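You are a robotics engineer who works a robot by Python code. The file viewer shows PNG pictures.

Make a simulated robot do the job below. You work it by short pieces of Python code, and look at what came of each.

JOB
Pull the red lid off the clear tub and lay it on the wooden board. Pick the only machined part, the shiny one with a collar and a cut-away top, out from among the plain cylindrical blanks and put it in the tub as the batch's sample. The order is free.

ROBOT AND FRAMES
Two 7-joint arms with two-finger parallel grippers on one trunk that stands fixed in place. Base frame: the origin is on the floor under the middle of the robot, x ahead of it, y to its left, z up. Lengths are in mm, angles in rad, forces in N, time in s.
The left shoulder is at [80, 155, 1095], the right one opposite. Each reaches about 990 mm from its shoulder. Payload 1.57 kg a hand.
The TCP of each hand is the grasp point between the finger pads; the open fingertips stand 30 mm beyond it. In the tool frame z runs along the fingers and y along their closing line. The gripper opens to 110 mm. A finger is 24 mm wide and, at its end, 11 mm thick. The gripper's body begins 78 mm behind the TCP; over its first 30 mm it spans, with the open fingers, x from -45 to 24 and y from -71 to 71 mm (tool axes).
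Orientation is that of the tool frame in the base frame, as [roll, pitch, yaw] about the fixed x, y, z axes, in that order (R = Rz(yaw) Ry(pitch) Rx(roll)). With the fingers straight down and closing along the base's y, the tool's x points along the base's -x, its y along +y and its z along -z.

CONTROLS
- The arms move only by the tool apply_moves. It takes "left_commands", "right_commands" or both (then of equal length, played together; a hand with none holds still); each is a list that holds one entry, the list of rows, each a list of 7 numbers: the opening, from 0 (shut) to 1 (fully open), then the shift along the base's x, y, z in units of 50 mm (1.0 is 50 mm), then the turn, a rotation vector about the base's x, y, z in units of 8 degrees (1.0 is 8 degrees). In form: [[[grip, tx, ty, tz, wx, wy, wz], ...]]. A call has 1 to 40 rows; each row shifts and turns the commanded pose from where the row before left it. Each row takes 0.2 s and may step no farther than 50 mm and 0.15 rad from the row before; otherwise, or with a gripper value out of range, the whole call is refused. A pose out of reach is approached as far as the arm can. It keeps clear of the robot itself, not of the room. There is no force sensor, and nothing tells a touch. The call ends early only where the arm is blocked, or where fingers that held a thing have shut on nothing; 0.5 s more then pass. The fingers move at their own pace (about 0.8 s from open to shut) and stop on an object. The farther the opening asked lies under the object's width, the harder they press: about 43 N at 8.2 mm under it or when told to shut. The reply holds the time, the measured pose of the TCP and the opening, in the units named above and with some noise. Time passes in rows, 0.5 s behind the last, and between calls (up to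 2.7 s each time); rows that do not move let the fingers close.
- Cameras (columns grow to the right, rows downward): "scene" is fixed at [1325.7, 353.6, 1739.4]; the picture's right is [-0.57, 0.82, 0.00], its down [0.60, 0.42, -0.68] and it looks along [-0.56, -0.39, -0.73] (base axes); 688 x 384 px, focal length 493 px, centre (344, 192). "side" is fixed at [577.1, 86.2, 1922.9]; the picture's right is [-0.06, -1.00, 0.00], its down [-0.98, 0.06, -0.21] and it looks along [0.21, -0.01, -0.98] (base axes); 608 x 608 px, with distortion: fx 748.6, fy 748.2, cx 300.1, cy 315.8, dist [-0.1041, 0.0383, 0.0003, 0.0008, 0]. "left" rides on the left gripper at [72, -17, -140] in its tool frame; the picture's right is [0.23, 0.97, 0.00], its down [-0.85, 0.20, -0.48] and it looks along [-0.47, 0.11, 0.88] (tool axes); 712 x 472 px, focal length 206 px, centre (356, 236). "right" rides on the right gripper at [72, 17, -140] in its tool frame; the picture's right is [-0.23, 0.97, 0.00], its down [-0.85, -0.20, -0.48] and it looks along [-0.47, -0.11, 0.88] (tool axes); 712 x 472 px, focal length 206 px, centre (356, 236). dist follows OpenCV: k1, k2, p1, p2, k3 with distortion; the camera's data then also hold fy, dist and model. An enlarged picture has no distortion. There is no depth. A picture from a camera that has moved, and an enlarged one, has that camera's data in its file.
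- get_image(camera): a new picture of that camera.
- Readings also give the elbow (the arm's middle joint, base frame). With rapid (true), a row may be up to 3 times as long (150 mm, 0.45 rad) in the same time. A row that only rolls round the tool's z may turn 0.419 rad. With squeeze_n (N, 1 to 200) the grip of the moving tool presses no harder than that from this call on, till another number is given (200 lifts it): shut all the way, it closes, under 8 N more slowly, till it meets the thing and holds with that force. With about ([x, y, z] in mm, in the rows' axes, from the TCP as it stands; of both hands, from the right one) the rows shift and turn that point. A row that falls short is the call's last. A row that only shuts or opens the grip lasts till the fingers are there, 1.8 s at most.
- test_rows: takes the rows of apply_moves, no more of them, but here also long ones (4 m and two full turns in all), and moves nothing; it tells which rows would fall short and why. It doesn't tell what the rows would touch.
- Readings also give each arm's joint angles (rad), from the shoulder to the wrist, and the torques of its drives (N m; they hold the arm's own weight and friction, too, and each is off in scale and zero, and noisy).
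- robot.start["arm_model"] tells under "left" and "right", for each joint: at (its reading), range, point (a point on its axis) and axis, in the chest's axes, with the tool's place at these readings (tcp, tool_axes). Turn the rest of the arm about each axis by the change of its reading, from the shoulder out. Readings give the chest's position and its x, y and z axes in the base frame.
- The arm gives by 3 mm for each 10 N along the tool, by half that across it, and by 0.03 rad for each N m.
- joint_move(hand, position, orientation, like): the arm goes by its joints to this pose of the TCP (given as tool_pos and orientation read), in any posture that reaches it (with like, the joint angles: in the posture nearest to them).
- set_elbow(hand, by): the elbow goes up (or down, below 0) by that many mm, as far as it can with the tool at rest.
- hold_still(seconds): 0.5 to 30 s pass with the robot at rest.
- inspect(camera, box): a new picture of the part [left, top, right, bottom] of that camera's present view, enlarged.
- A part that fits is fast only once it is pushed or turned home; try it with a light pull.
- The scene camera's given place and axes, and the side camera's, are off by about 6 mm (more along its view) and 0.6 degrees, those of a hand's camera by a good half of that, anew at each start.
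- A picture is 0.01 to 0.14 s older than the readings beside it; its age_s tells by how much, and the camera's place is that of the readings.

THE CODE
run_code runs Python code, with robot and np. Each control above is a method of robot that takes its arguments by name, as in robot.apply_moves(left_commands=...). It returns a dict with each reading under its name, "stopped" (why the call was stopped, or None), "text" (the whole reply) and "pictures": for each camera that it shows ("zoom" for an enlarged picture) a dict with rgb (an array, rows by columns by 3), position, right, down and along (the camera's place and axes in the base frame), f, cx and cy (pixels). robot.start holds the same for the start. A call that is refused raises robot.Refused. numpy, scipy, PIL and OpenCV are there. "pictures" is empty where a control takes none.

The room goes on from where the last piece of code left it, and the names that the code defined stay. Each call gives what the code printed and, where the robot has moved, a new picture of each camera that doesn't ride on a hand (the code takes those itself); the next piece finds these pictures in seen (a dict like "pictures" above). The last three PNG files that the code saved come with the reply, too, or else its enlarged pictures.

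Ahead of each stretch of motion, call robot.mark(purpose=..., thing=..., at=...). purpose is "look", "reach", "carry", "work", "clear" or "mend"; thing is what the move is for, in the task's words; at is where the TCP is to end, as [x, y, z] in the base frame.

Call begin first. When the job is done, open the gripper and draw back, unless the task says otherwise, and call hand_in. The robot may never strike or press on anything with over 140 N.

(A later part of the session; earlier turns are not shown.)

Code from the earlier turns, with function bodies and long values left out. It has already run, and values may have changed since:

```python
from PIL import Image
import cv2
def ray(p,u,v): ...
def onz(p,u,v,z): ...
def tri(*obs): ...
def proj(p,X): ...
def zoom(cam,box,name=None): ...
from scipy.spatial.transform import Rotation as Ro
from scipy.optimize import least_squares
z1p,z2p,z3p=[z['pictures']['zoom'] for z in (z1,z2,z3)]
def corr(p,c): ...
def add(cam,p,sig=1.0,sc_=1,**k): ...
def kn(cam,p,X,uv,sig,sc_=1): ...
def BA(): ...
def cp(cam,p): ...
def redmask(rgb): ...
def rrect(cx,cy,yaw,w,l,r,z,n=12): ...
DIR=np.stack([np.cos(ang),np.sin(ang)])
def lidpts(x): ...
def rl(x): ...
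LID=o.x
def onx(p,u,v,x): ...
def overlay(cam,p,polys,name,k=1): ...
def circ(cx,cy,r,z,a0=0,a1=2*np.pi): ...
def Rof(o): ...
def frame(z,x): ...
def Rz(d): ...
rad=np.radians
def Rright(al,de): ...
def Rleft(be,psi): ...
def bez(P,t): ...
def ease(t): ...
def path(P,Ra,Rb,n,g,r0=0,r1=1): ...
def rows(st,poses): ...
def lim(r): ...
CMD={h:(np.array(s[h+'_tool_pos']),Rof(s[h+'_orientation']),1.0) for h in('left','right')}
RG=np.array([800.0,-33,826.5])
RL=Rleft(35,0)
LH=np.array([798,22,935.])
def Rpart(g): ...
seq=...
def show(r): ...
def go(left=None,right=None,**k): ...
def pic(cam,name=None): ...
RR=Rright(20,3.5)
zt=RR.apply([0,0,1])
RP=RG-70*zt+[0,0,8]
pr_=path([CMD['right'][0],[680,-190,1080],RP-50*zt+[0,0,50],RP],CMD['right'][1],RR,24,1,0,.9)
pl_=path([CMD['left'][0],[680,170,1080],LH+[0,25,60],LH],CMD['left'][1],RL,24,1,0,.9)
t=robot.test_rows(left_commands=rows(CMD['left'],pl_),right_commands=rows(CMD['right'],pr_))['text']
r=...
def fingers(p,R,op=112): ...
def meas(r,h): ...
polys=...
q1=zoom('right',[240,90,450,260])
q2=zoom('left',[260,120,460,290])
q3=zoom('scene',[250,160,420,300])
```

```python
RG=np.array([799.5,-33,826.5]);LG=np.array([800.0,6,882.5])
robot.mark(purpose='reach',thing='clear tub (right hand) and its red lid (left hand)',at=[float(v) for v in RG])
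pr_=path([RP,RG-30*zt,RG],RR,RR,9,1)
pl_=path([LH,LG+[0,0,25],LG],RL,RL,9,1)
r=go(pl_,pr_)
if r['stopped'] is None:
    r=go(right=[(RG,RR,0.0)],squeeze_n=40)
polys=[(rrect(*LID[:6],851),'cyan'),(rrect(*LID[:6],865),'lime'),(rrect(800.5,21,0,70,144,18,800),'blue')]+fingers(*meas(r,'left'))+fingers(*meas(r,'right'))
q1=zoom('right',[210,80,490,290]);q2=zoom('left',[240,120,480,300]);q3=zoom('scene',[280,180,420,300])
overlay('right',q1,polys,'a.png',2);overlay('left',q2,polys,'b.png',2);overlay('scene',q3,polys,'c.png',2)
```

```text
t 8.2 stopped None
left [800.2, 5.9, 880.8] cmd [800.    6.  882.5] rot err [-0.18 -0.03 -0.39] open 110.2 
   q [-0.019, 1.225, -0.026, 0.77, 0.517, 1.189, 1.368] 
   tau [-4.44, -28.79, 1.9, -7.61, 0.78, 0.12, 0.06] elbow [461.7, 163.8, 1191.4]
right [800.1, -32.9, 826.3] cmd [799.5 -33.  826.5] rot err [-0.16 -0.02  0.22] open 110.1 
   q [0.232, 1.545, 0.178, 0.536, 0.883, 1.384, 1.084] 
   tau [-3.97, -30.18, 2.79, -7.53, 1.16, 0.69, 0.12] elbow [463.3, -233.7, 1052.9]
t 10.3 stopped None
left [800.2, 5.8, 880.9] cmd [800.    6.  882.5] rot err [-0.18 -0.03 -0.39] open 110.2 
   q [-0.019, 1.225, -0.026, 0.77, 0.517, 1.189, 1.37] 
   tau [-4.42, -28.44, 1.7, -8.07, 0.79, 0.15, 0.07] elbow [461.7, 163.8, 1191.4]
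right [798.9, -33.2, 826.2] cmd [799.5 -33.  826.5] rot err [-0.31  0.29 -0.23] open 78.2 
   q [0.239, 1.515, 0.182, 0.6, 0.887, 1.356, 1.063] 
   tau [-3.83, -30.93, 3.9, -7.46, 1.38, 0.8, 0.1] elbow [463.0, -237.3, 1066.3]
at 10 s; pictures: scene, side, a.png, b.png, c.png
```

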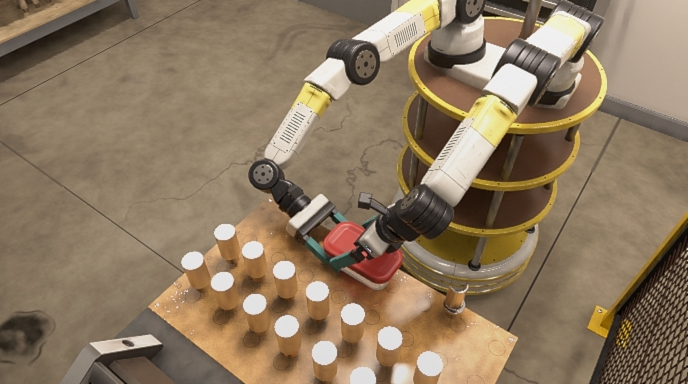

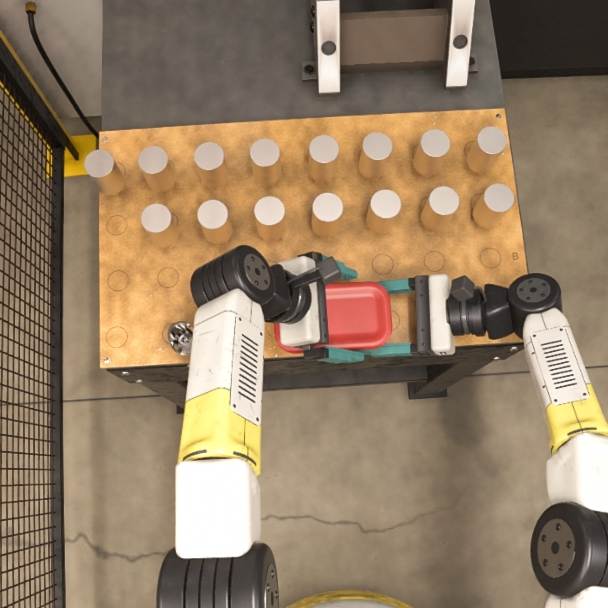

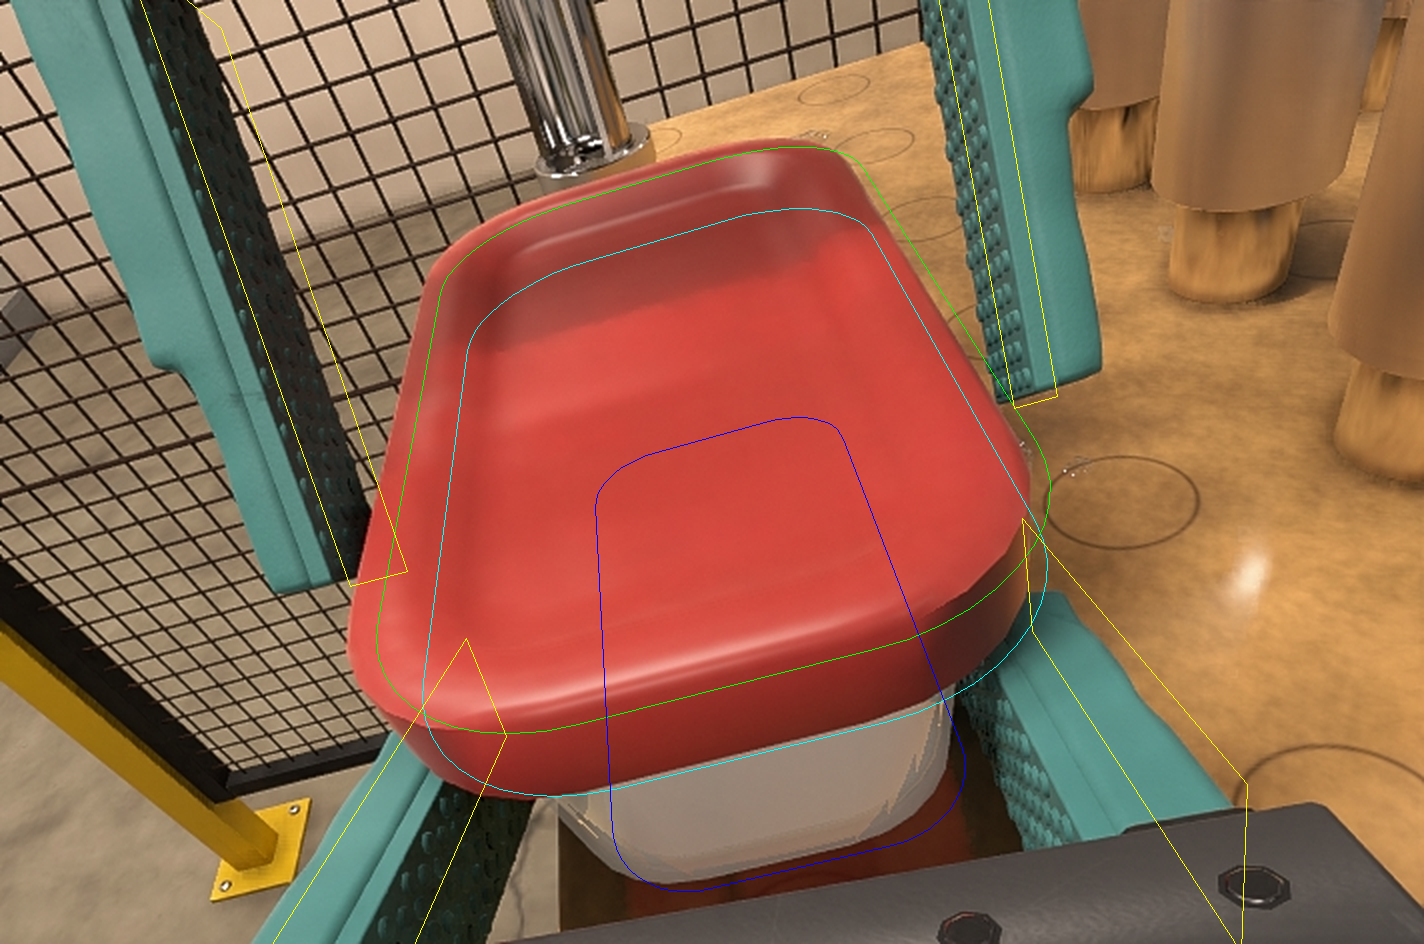

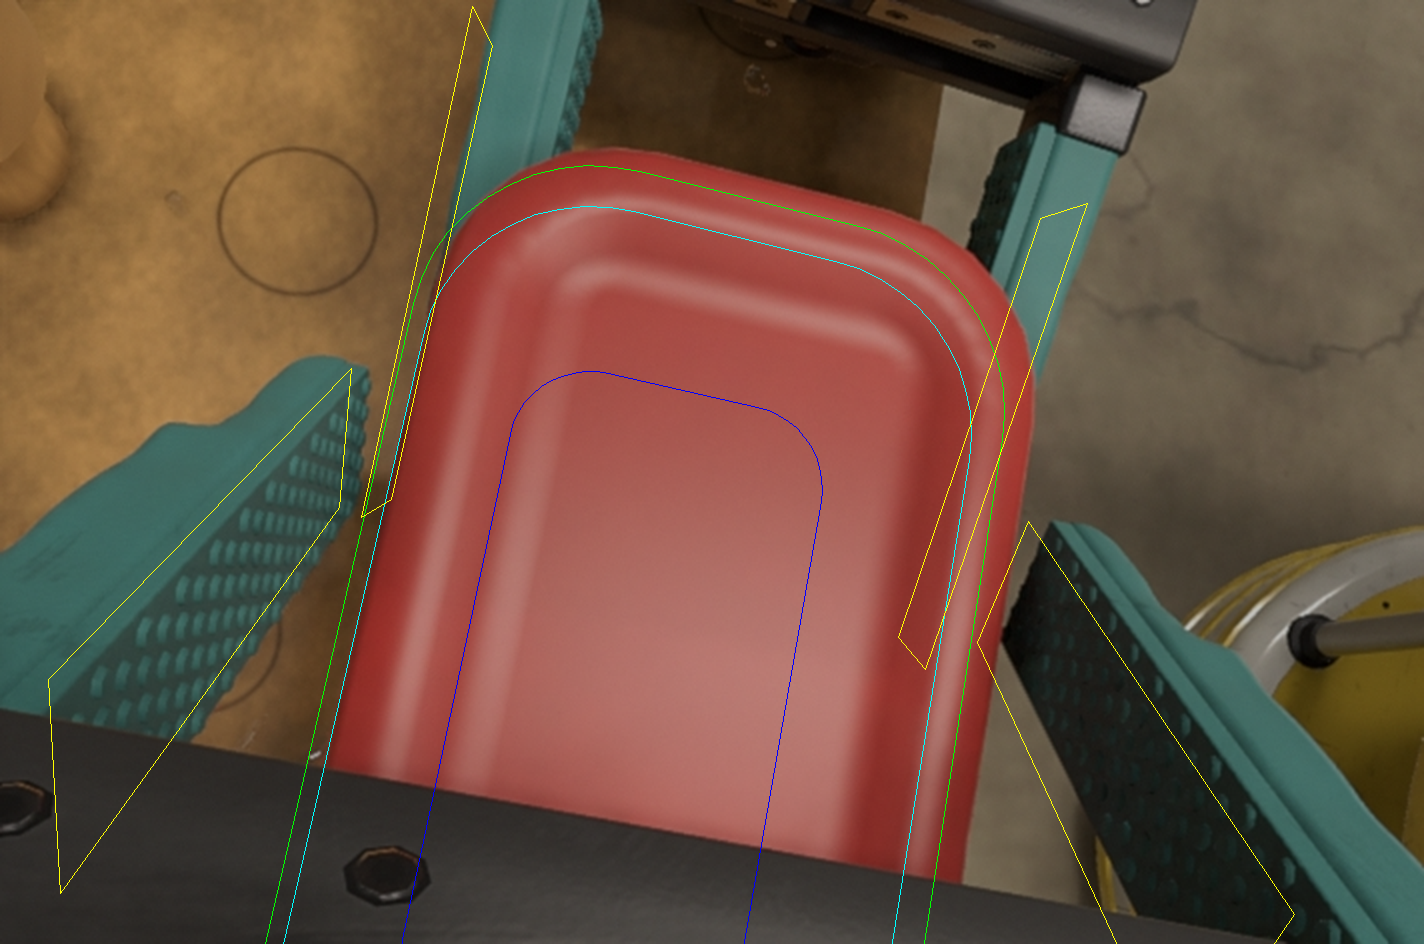

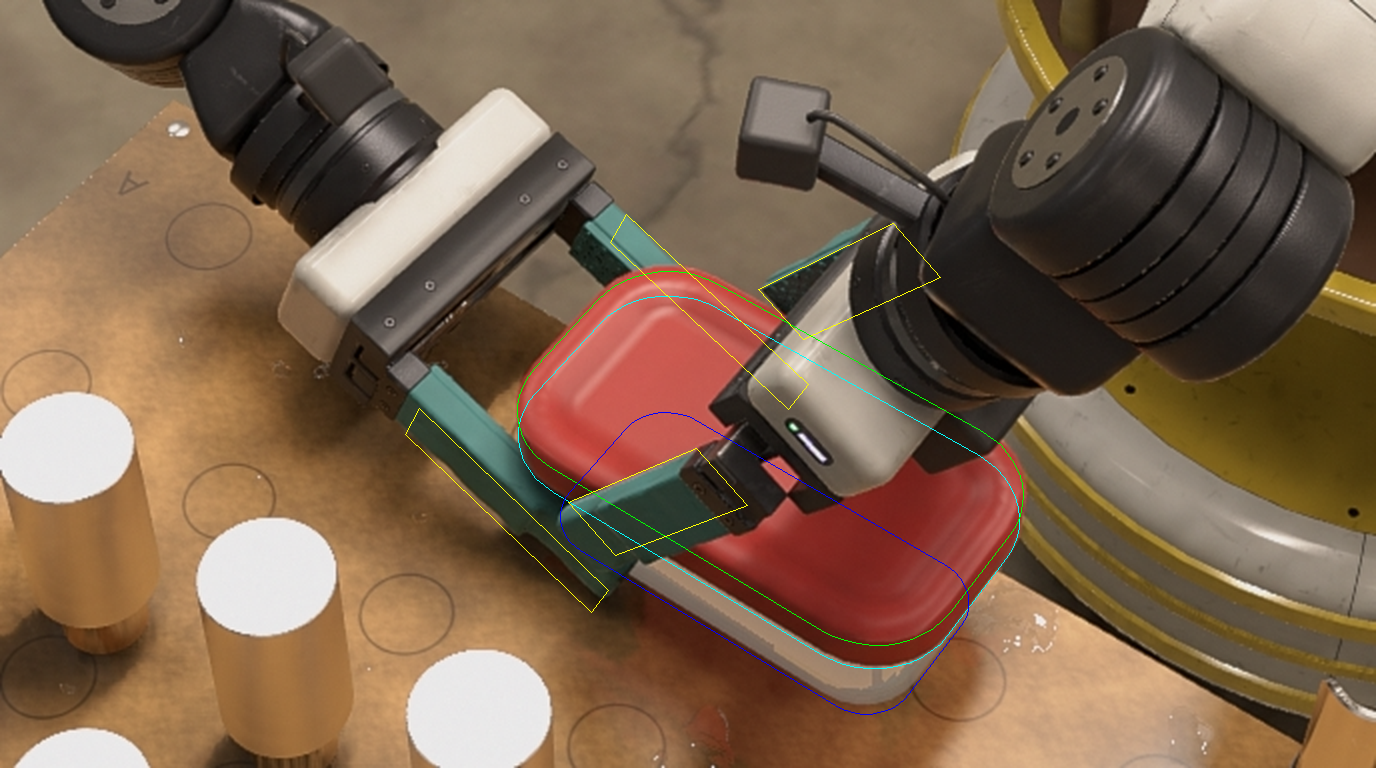

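```python
LG=np.array([799.3,6,884.2])
robot.mark(purpose='reach',thing='red lid',at=[float(v) for v in LG])
r=go(left=[(LG,RL,0.96),(LG,RL,0.0)],squeeze_n=40)
rg=r
if r['stopped'] is None and 90<r['left_opening']<101:
    LU=LG+[0,0,24]
    robot.mark(purpose='work',thing='red lid',at=[float(v) for v in LU])
    r=go(left=path([LG,LU],RL,RL,9,0.0))
q1=zoom('right',[210,50,490,290],'a.png');q2=zoom('left',[240,120,480,300],'b.png');q3=zoom('scene',[280,180,420,300],'c.png')
```

```text
t 11.3 stopped None
left [799.0, 5.2, 883.1] cmd [799.3   6.  884.2] rot err [-0.06  0.22 -0.28] open 96.8 
   q [-0.021, 1.227, -0.026, 0.764, 0.515, 1.197, 1.374] 
   tau [-4.26, -29.33, 1.74, -8.51, 0.92, -0.2, 0.08] elbow [460.4, 162.1, 1192.9]
right [799.2, -32.3, 827.5] cmd [799.5 -33.  826.5] rot err [-0.07  0.37 -0.42] open 78.2 
   q [0.241, 1.511, 0.182, 0.609, 0.888, 1.354, 1.063] 
   tau [-3.99, -29.08, 3.05, -7.53, 1.04, 1.11, 0.03] elbow [463.4, -235.0, 1069.2]
t 13.3 stopped None
left [799.3, 5.6, 907.6] cmd [799.3   6.  908.2] rot err [-0.06  0.31 -0.29] open 97.3 
   q [-0.026, 1.192, -0.03, 0.766, 0.511, 1.225, 1.395] 
   tau [-4.78, -27.48, 1.57, -8.1, 0.79, 0.17, 0.12] elbow [461.1, 165.6, 1205.7]
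right [799.0, -32.3, 827.2] cmd [799.5 -33.  826.5] rot err [-0.31  0.23 -0.33] open 78.1 
   q [0.239, 1.511, 0.182, 0.609, 0.888, 1.354, 1.059] 
   tau [-4.45, -30.52, 3.18, -7.41, 1.45, 0.9, 0.06] elbow [463.4, -235.0, 1069.2]
at 14 s; pictures: scene, side, a.png, b.png, c.png
```

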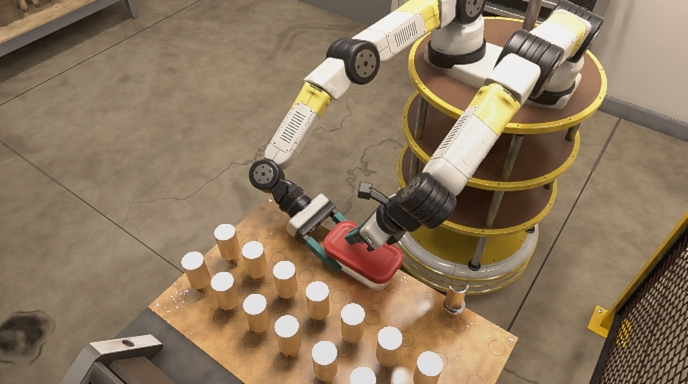

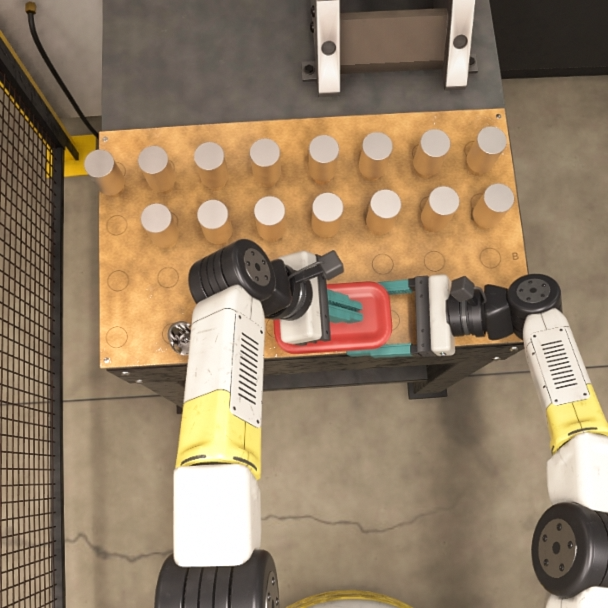

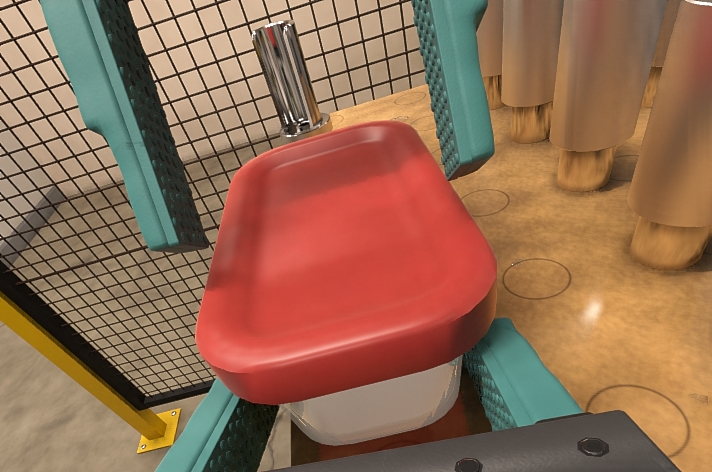

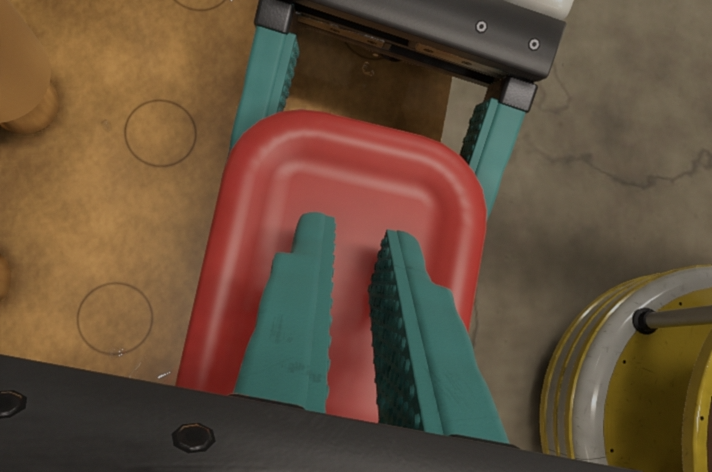

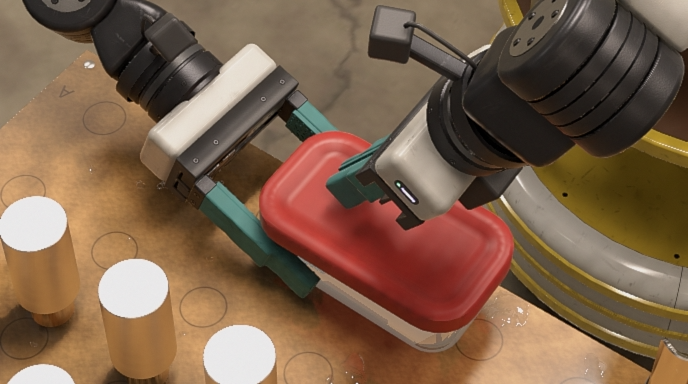

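```python
polys=[(rrect(*LID[:6],851),'cyan'),(rrect(*LID[:6],865),'lime'),(rrect(800.5,21,0,70,144,18,800),'blue')]
overlay('right',q1,polys+fingers(*meas(r,'left'),97),'a.png',2)
g=robot.get_image(camera='right');print(g['text'])
q4=zoom('right',[210,50,490,290]);q5=zoom('scene',[300,205,420,300])
overlay('right',q4,polys,'b.png',2);overlay('scene',q5,polys,'c.png',2)
print(rg['text']);print(r['text']);print(q1['age_s'],list(r['pictures']))
```

```text
taken
time_s: 11.3
left_tool_pos: [799.0, 5.2, 883.1]
left_orientation: [3.137, -0.612, -1.573]
left_opening: 96.8
left_joint angles: [-0.021, 1.227, -0.026, 0.764, 0.515, 1.197, 1.374]
left_joint torques: [-4.26, -29.33, 1.74, -8.51, 0.92, -0.2, 0.08]
left_elbow: [460.4, 162.1, 1192.9]
right_tool_pos: [799.2, -32.3, 827.5]
right_orientation: [-3.123, -1.22, 1.485]
right_opening: 78.2
right_joint angles: [0.241, 1.511, 0.182, 0.609, 0.888, 1.354, 1.063]
right_joint torques: [-3.99, -29.08, 3.05, -7.53, 1.04, 1.11, 0.03]
right_elbow: [463.4, -235.0, 1069.2]
left joints allow a turn about the tool's z of: [4.712, -1.745]
chest position: [84.5, -1.2, 1094.7]
chest axes: [[1.0, 0.0, -0.0048], [0.0, 1.0, 0.0003], [0.0048, -0.0003, 1.0]]
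time_s: 13.3
left_tool_pos: [799.3, 5.6, 907.6]
left_orientation: [3.135, -0.612, -1.572]
left_opening: 97.3
left_joint angles: [-0.026, 1.192, -0.03, 0.766, 0.511, 1.225, 1.395]
left_joint torques: [-4.78, -27.48, 1.57, -8.1, 0.79, 0.17, 0.12]
left_elbow: [461.1, 165.6, 1205.7]
right_tool_pos: [799.0, -32.3, 827.2]
right_orientation: [-3.131, -1.216, 1.494]
right_opening: 78.1
right_joint angles: [0.239, 1.511, 0.182, 0.609, 0.888, 1.354, 1.059]
right_joint torques: [-4.45, -30.52, 3.18, -7.41, 1.45, 0.9, 0.06]
right_elbow: [463.4, -235.0, 1069.2]
left joints allow a turn about the tool's z of: [4.712, -1.745]
chest position: [84.5, -1.2, 1094.7]
chest axes: [[1.0, 0.0, -0.0048], [0.0, 1.0, 0.0003], [0.0048, -0.0003, 1.0]]
0.031 []
at 14 s; pictures: a.png, b.png, c.png
```

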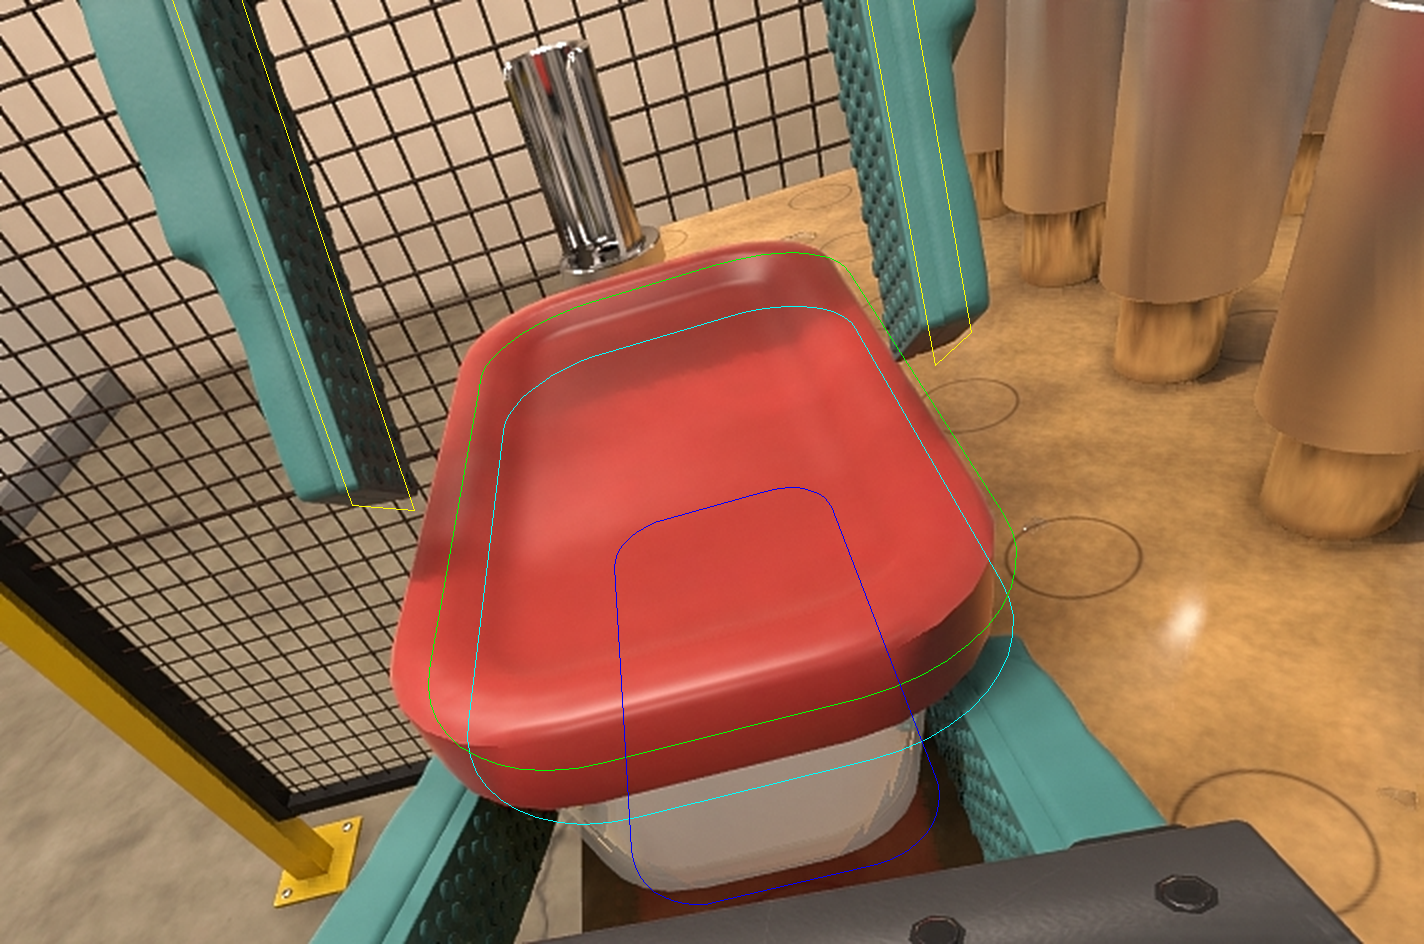

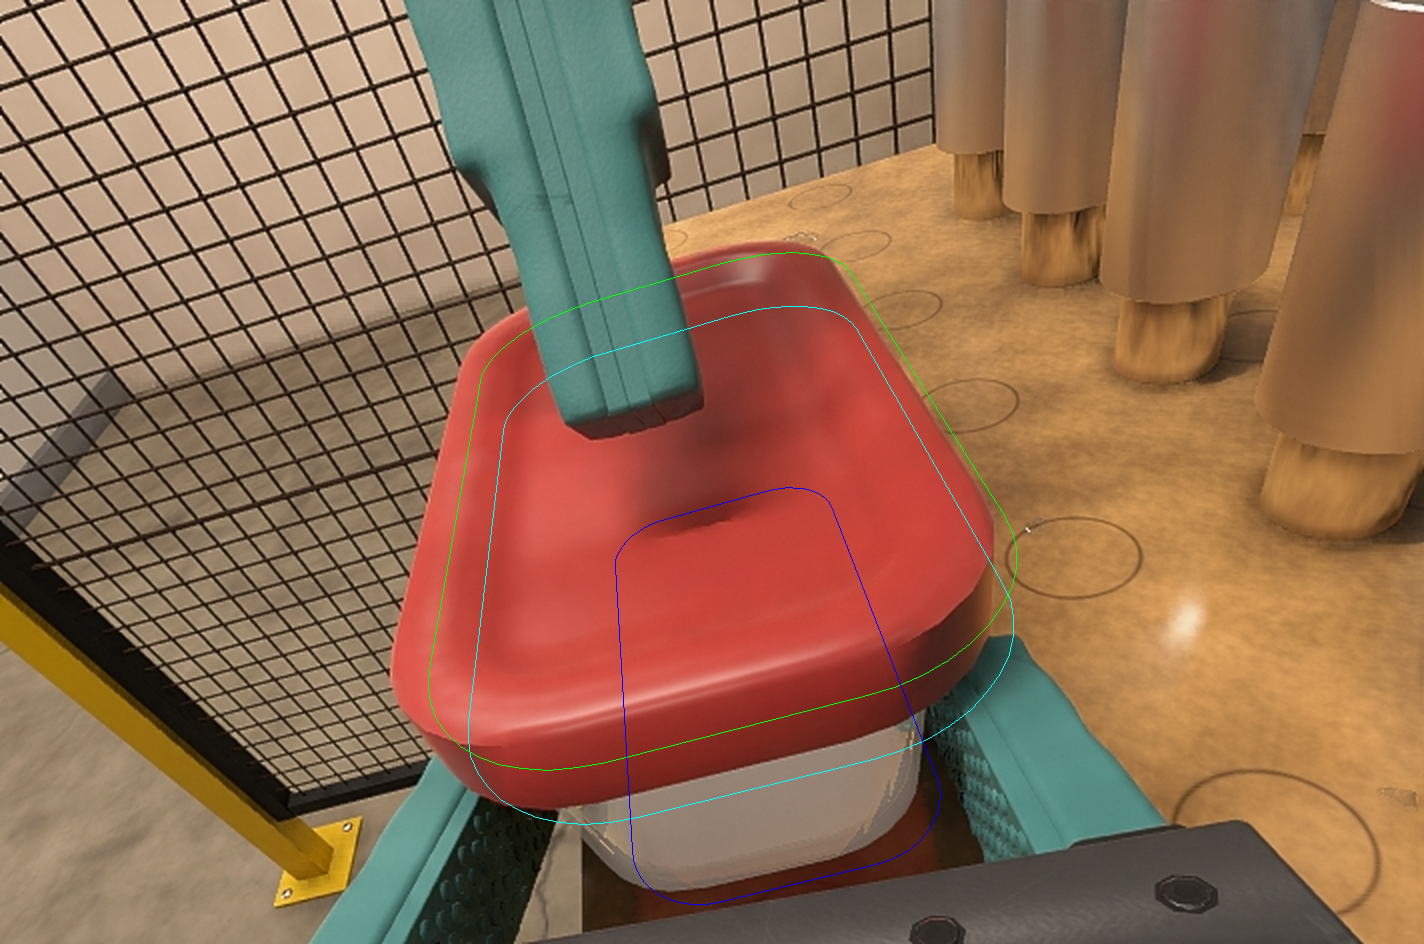

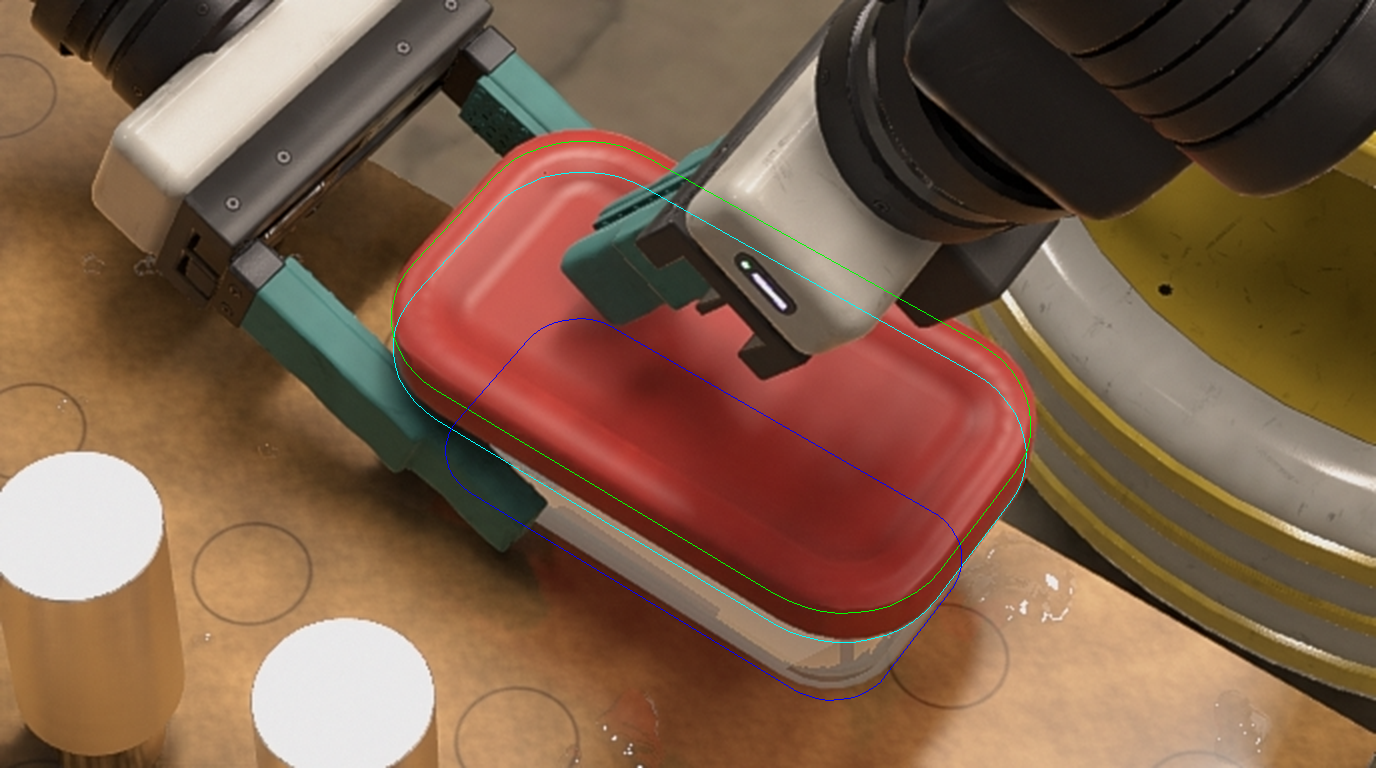

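```python
def redpts(rgb):
    a=rgb.astype(float);r_,g,b=a[...,0],a[...,1],a[...,2]
    m=((r_>1.35*g)&((g-b)<0.16*(r_-b))&(r_>70)).astype(np.uint8)
    m=cv2.morphologyEx(m,cv2.MORPH_OPEN,np.ones((3,3)))
    cs,_=cv2.findContours(m,cv2.RETR_EXTERNAL,cv2.CHAIN_APPROX_NONE)
    return np.vstack([c[:,0] for c in cs if cv2.contourArea(c)>3000]).astype(float)
q6=zoom('side',[250,250,420,380],'a.png');q7=zoom('scene',[310,205,420,305],'b.png')
Image.fromarray((0.5*q7['rgb']+0.5*z2p['rgb']).astype(np.uint8)).resize((1376,768)).save('c.png')
P=lidpts(LID);c0=np.array([LID[0],LID[1],860])
vs=[(cp('side',q6),(redpts(q6['rgb'])@DIR).max(0)-(redpts(z1p['rgb'])@DIR).max(0)),(cp('scene',q7),(redpts(q7['rgb'])@DIR).max(0)-(redpts(z2p['rgb'])@DIR).max(0))]
def rl2(x):
    Q=Ro.from_rotvec(rad(x[3:])).apply(P-c0)+c0+x[:3];out=[]
    for k,(p,d) in enumerate(vs):
        e=(proj(p,Q)@DIR).max(0)-(proj(p,P)@DIR).max(0)-d
        out.append(e[DIR[1]<0.05] if k==1 else e)
    return np.concatenate(out+[x[3:]*.5])
o=least_squares(rl2,np.zeros(6),loss='soft_l1');print(o.x.round(2),np.std(o.fun))
```

```text
[-2.38 -1.66 -4.47 -4.38  7.35  2.84] 11.069601324423248
at 14 s; pictures: a.png, b.png, c.png
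```

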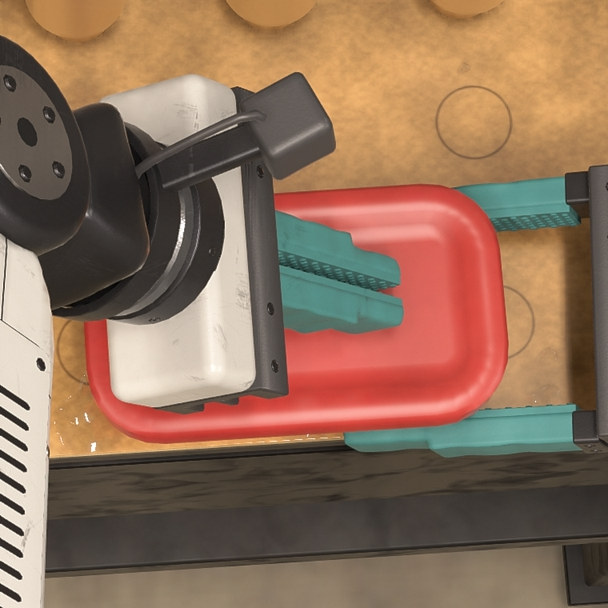

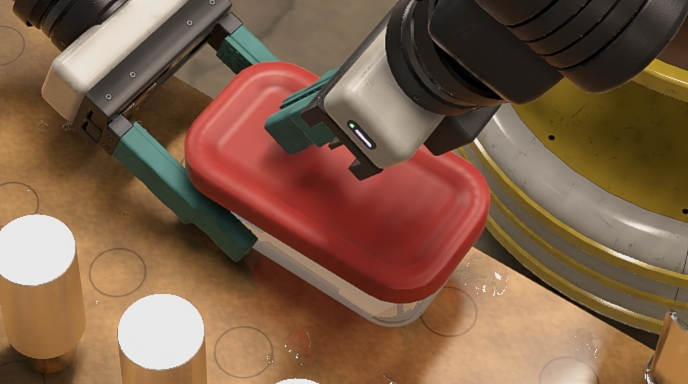

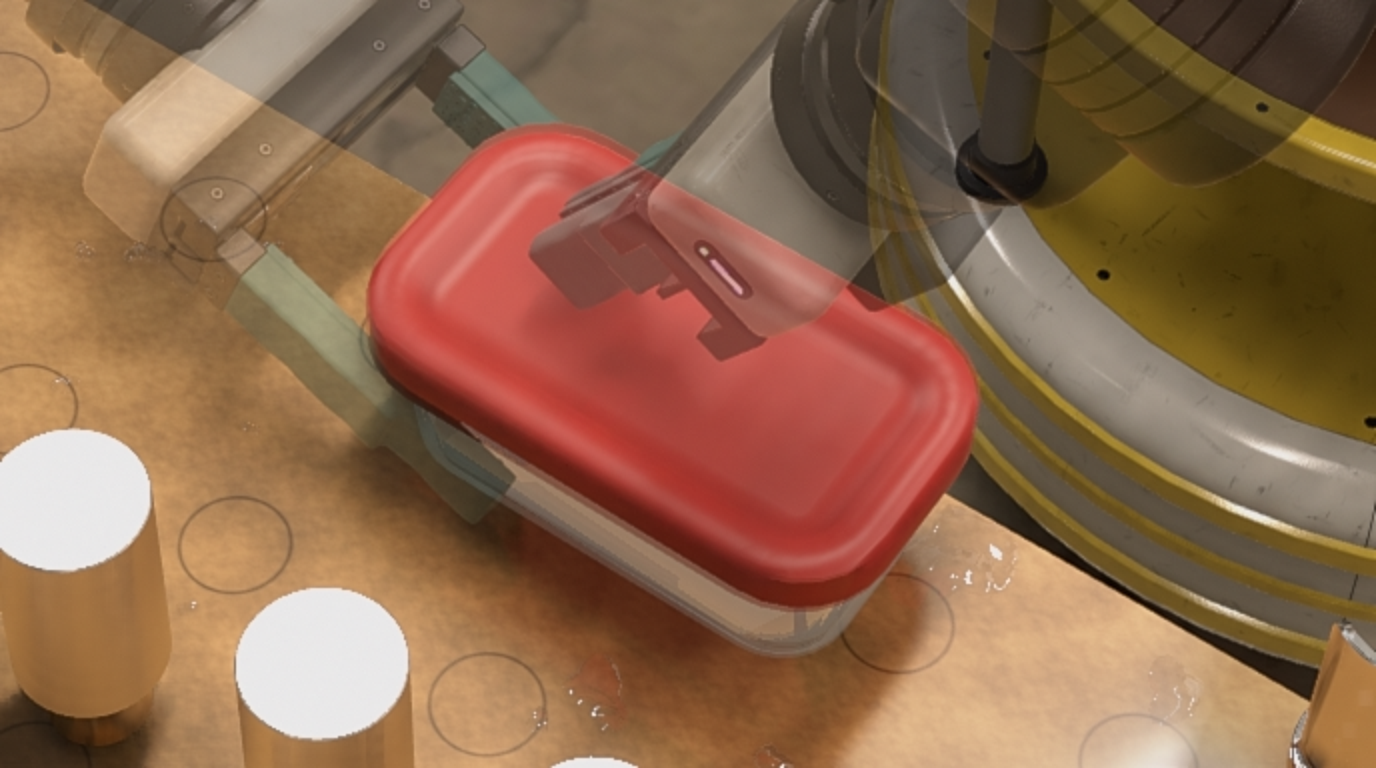

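```python
LG=np.array([799.0,5,877.5])
robot.mark(purpose='mend',thing='red lid',at=[float(v) for v in LG])
r=go(left=[(LU,RL,1.0)],squeeze_n=200)
if r['left_opening']>108:
    r=go(left=path([LU,LG],RL,RL,5,1.0)+[(LG,RL,0.0)])
    r=robot.hold_still(seconds=0.5);show(r)
q1=zoom('right',[210,50,490,290],'a.png');q2=zoom('left',[240,120,480,300],'b.png');q3=zoom('scene',[310,205,420,305],'c.png')
```

```text
t 15.5 stopped None
left [798.9, 5.9, 907.9] cmd [799.3   6.  908.2] rot err [0.05 0.17 0.16] open 109.6 
   q [-0.028, 1.185, -0.03, 0.78, 0.513, 1.213, 1.396] 
   tau [-4.24, -28.73, 1.95, -7.8, 0.84, 0.07, 0.01] elbow [456.6, 162.6, 1207.8]
right [799.0, -32.3, 827.3] cmd [799.5 -33.  826.5] rot err [-0.2   0.22 -0.33] open 78.1 
   q [0.241, 1.511, 0.182, 0.609, 0.888, 1.354, 1.059] 
   tau [-3.61, -29.9, 3.51, -7.75, 1.43, 0.82, 0.08] elbow [463.4, -235.0, 1069.2]
t 17.9 stopped None
left [798.8, 3.9, 877.5] cmd [799.    5.  877.5] rot err [ 0.34  0.22 -0.05] open 96.6 
   q [-0.023, 1.229, -0.026, 0.777, 0.513, 1.18, 1.374] 
   tau [-4.51, -28.91, 2.18, -7.75, 0.9, 0.04, 0.02] elbow [461.3, 162.9, 1191.1]
right [799.0, -32.4, 827.3] cmd [799.5 -33.  826.5] rot err [-0.08  0.27 -0.23] open 78.1 
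   q [0.241, 1.511, 0.182, 0.611, 0.888, 1.354, 1.059] 
   tau [-4.21, -30.88, 3.58, -7.34, 1.33, 0.8, 0.12] elbow [464.4, -241.1, 1067.3]
t 18.4 stopped None
left [798.8, 3.9, 877.7] cmd [799.    5.  877.5] rot err [ 0.22  0.22 -0.05] open 96.6 
   q [-0.023, 1.229, -0.026, 0.777, 0.515, 1.18, 1.374] 
   tau [-4.52, -28.84, 1.86, -7.99, 0.83, 0.05, 0.08] elbow [461.3, 162.9, 1191.1]
right [799.0, -32.4, 827.3] cmd [799.5 -33.  826.5] rot err [-0.08  0.27 -0.23] open 78.1 
   q [0.241, 1.51, 0.182, 0.611, 0.888, 1.354, 1.059] 
   tau [-4.24, -29.9, 3.25, -7.57, 1.33, 0.88, 0.08] elbow [464.4, -241.1, 1067.3]
at 18 s; pictures: scene, side, a.png, b.png, c.png
```

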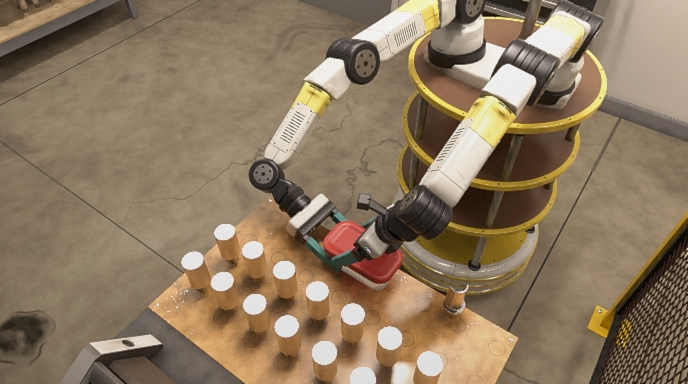

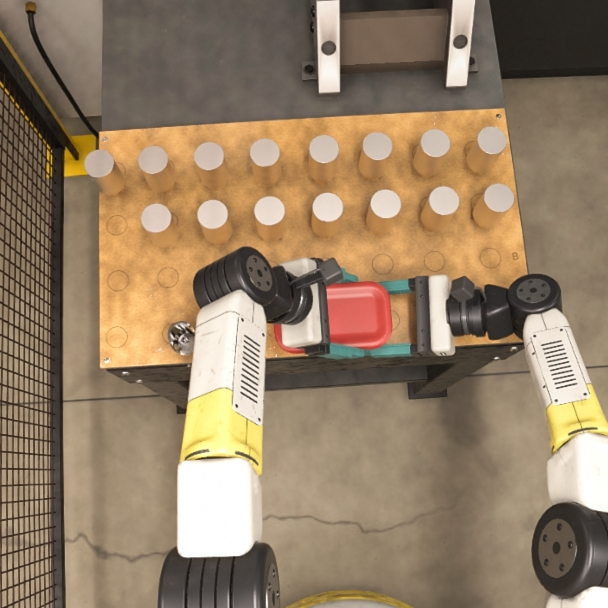

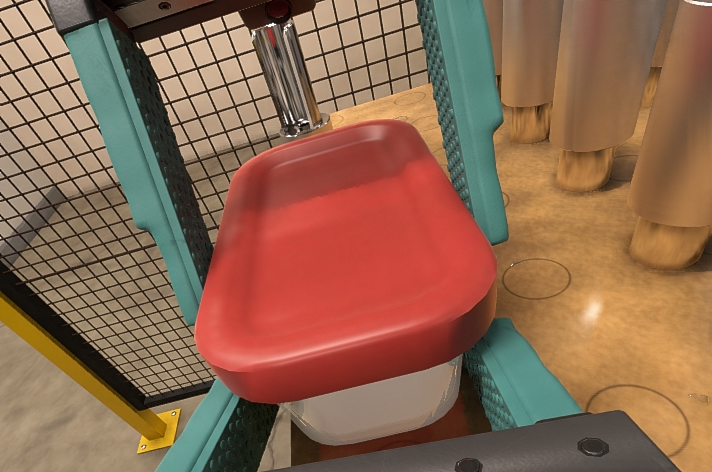

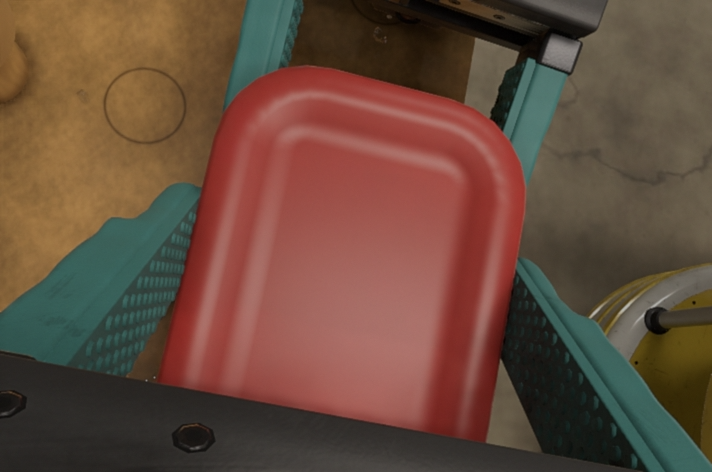

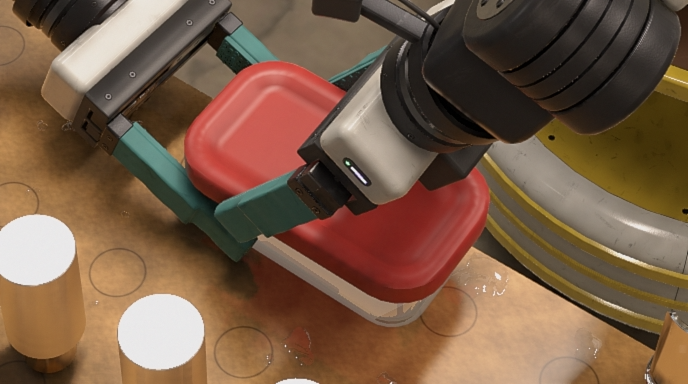

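```python
g0=dict(l=q2,r=q1,s=q3)
LU=LG+[0,0,12]
robot.mark(purpose='work',thing='red lid',at=[float(v) for v in LG+[0,0,35]])
r=go(left=[(LG+[0,0,d],RL,0.0) for d in (3,6,9,12)],right=[(RG,RR,0.0)]*4,squeeze_n=200)
q2=zoom('left',[240,120,480,300],'b.png');q1=zoom('right',[210,50,490,290],'a.png');q3=zoom('scene',[310,205,420,305],'c.png')
```

```text
t 19.6 stopped None
left [797.7, 4.8, 889.8] cmd [799.    5.  889.5] rot err [ 0.34  0.22 -0.05] open 96.6 
   q [-0.024, 1.208, -0.028, 0.785, 0.513, 1.189, 1.382] 
   tau [-4.49, -28.68, 1.81, -7.8, 0.93, 0.04, 0.05] elbow [460.0, 164.1, 1199.1]
right [799.0, -32.3, 827.3] cmd [799.5 -33.  826.5] rot err [-0.08  0.27 -0.17] open 78.1 
   q [0.241, 1.511, 0.182, 0.609, 0.888, 1.354, 1.059] 
   tau [-3.83, -30.03, 3.23, -7.58, 1.35, 0.82, 0.11] elbow [467.3, -238.5, 1068.1]
at 20 s; pictures: scene, side, b.png, a.png, c.png
```

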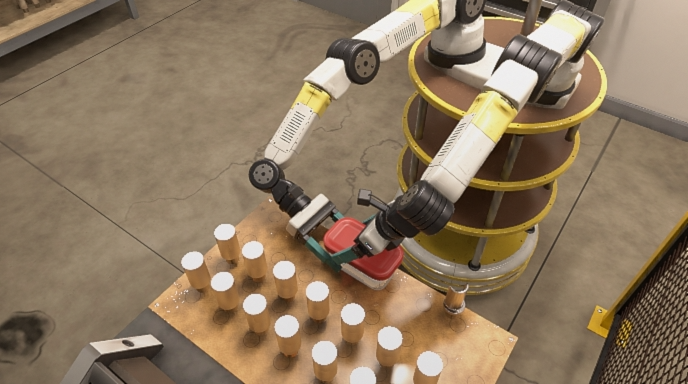

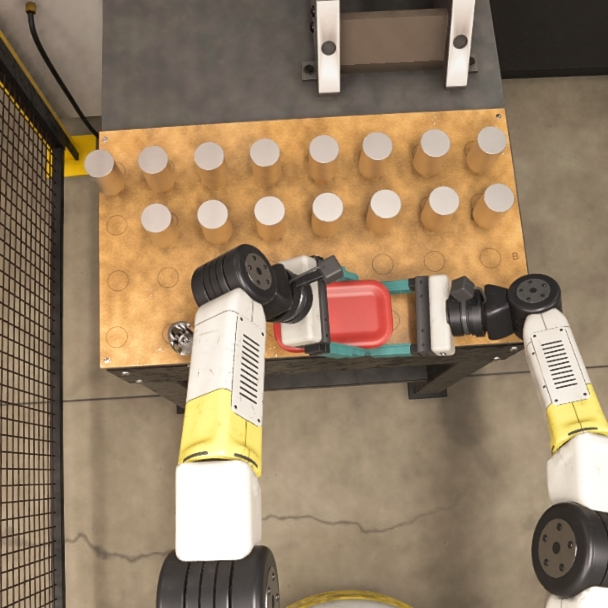

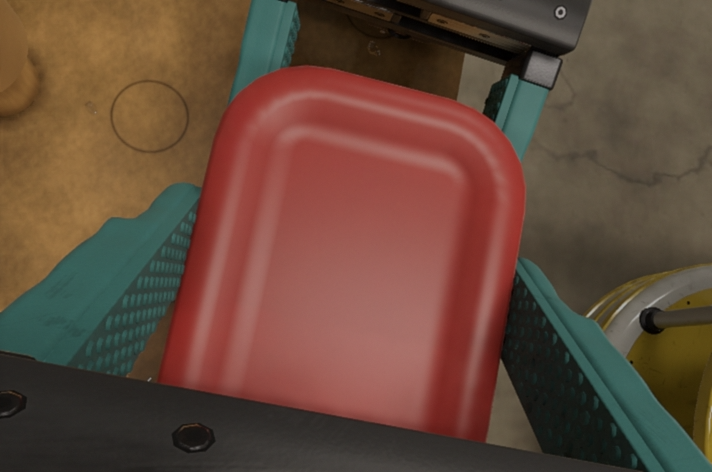

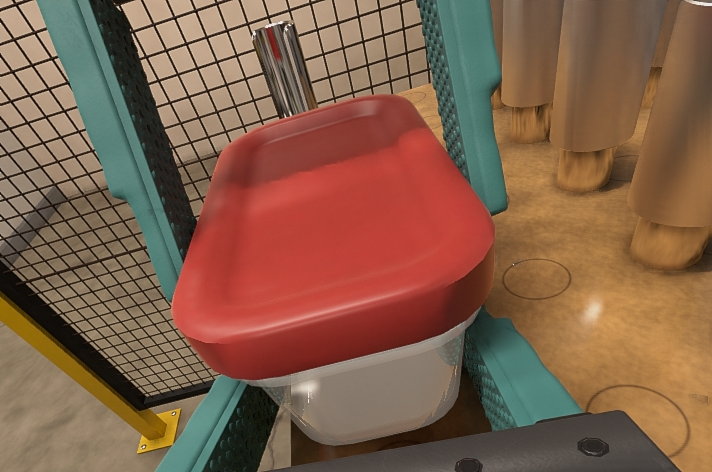

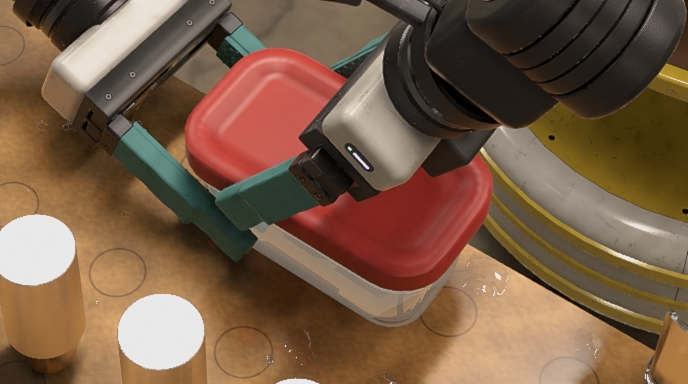

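```python
L1=np.array([799,5,925.]);RG2=RG+[0,0,-2.0]
robot.mark(purpose='work',thing='red lid',at=[float(v) for v in L1])
r=go(left=path([LU,L1],RL,RL,5,0.0),right=path([RG,RG2],RR,RR,5,0.0))
RE=np.array([600,-230,970.]);RRE=Rright(40,10)
robot.mark(purpose='clear',thing='clear tub',at=[float(v) for v in RE])
r=go(right=[(RG2,RR,1.0)])
pr_=path([RG2,RG2-90*zt,RG2-130*zt+[-20,0,30],RE],RR,RRE,15,1.0,.3,1)
print(lim(rows(CMD['right'],pr_)))
t=robot.test_rows(right_commands=rows(CMD['right'],pr_))['text'];print(t)
if r['right_opening']>107 and t.startswith('every'):
    r=go(right=pr_)
q2=zoom('left',[240,120,480,300],'b.png');q3=zoom('scene',[310,205,420,305],'c.png')
```

```text
t 20.9 stopped None
left [798.5, 3.7, 924.5] cmd [799.   5. 925.] rot err [ 0.34  0.22 -0.05] open 96.6 
   q [-0.035, 1.164, -0.031, 0.773, 0.506, 1.234, 1.415] 
   tau [-4.53, -27.97, 1.64, -8.29, 0.83, 0.21, 0.09] elbow [455.7, 160.7, 1213.6]
right [796.3, -32.4, 826.8] cmd [799.5 -33.  824.5] rot err [-0.03  0.23 -0.22] open 78.2 
   q [0.241, 1.52, 0.183, 0.599, 0.888, 1.358, 1.059] 
   tau [-4.27, -28.28, 2.46, -6.31, 0.61, 0.59, 0.06] elbow [463.7, -237.9, 1064.4]
t 21.9 stopped None
left [798.6, 3.8, 924.1] cmd [799.   5. 925.] rot err [ 0.22  0.22 -0.05] open 96.6 
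   q [-0.035, 1.164, -0.031, 0.775, 0.506, 1.234, 1.415] 
   tau [-4.42, -28.42, 1.73, -8.26, 0.84, 0.13, 0.12] elbow [455.7, 160.7, 1213.6]
right [798.1, -33.2, 824.3] cmd [799.5 -33.  824.5] rot err [-0.02  0.33  0.34] open 110.1 
   q [0.237, 1.538, 0.182, 0.562, 0.885, 1.377, 1.073] 
   tau [-4.21, -30.56, 2.78, -7.59, 1.23, 0.78, 0.13] elbow [466.5, -236.8, 1058.8]
(np.float64(35.9), np.float64(0.052))
every row is in reach
t 25.9 stopped None
left [798.3, 3.6, 924.1] cmd [799.   5. 925.] rot err [0.34 0.12 0.02] open 96.6 
   q [-0.035, 1.166, -0.031, 0.771, 0.506, 1.236, 1.415] 
   tau [-4.32, -28.22, 1.9, -8.27, 0.84, 0.15, 0.09] elbow [455.7, 160.7, 1213.6]
right [599.6, -229.6, 970.1] cmd [ 600. -230.  970.] rot err [ 0.08  0.01 -0.28] open 110.1 
   q [0.473, 0.644, -0.005, 1.702, 0.77, 1.157, 0.803] 
   tau [-2.48, -22.31, 2.13, -6.79, 0.84, 0.82, 0.14] elbow [312.4, -322.5, 1361.0]
at 26 s; pictures: scene, side, b.png, c.png
```

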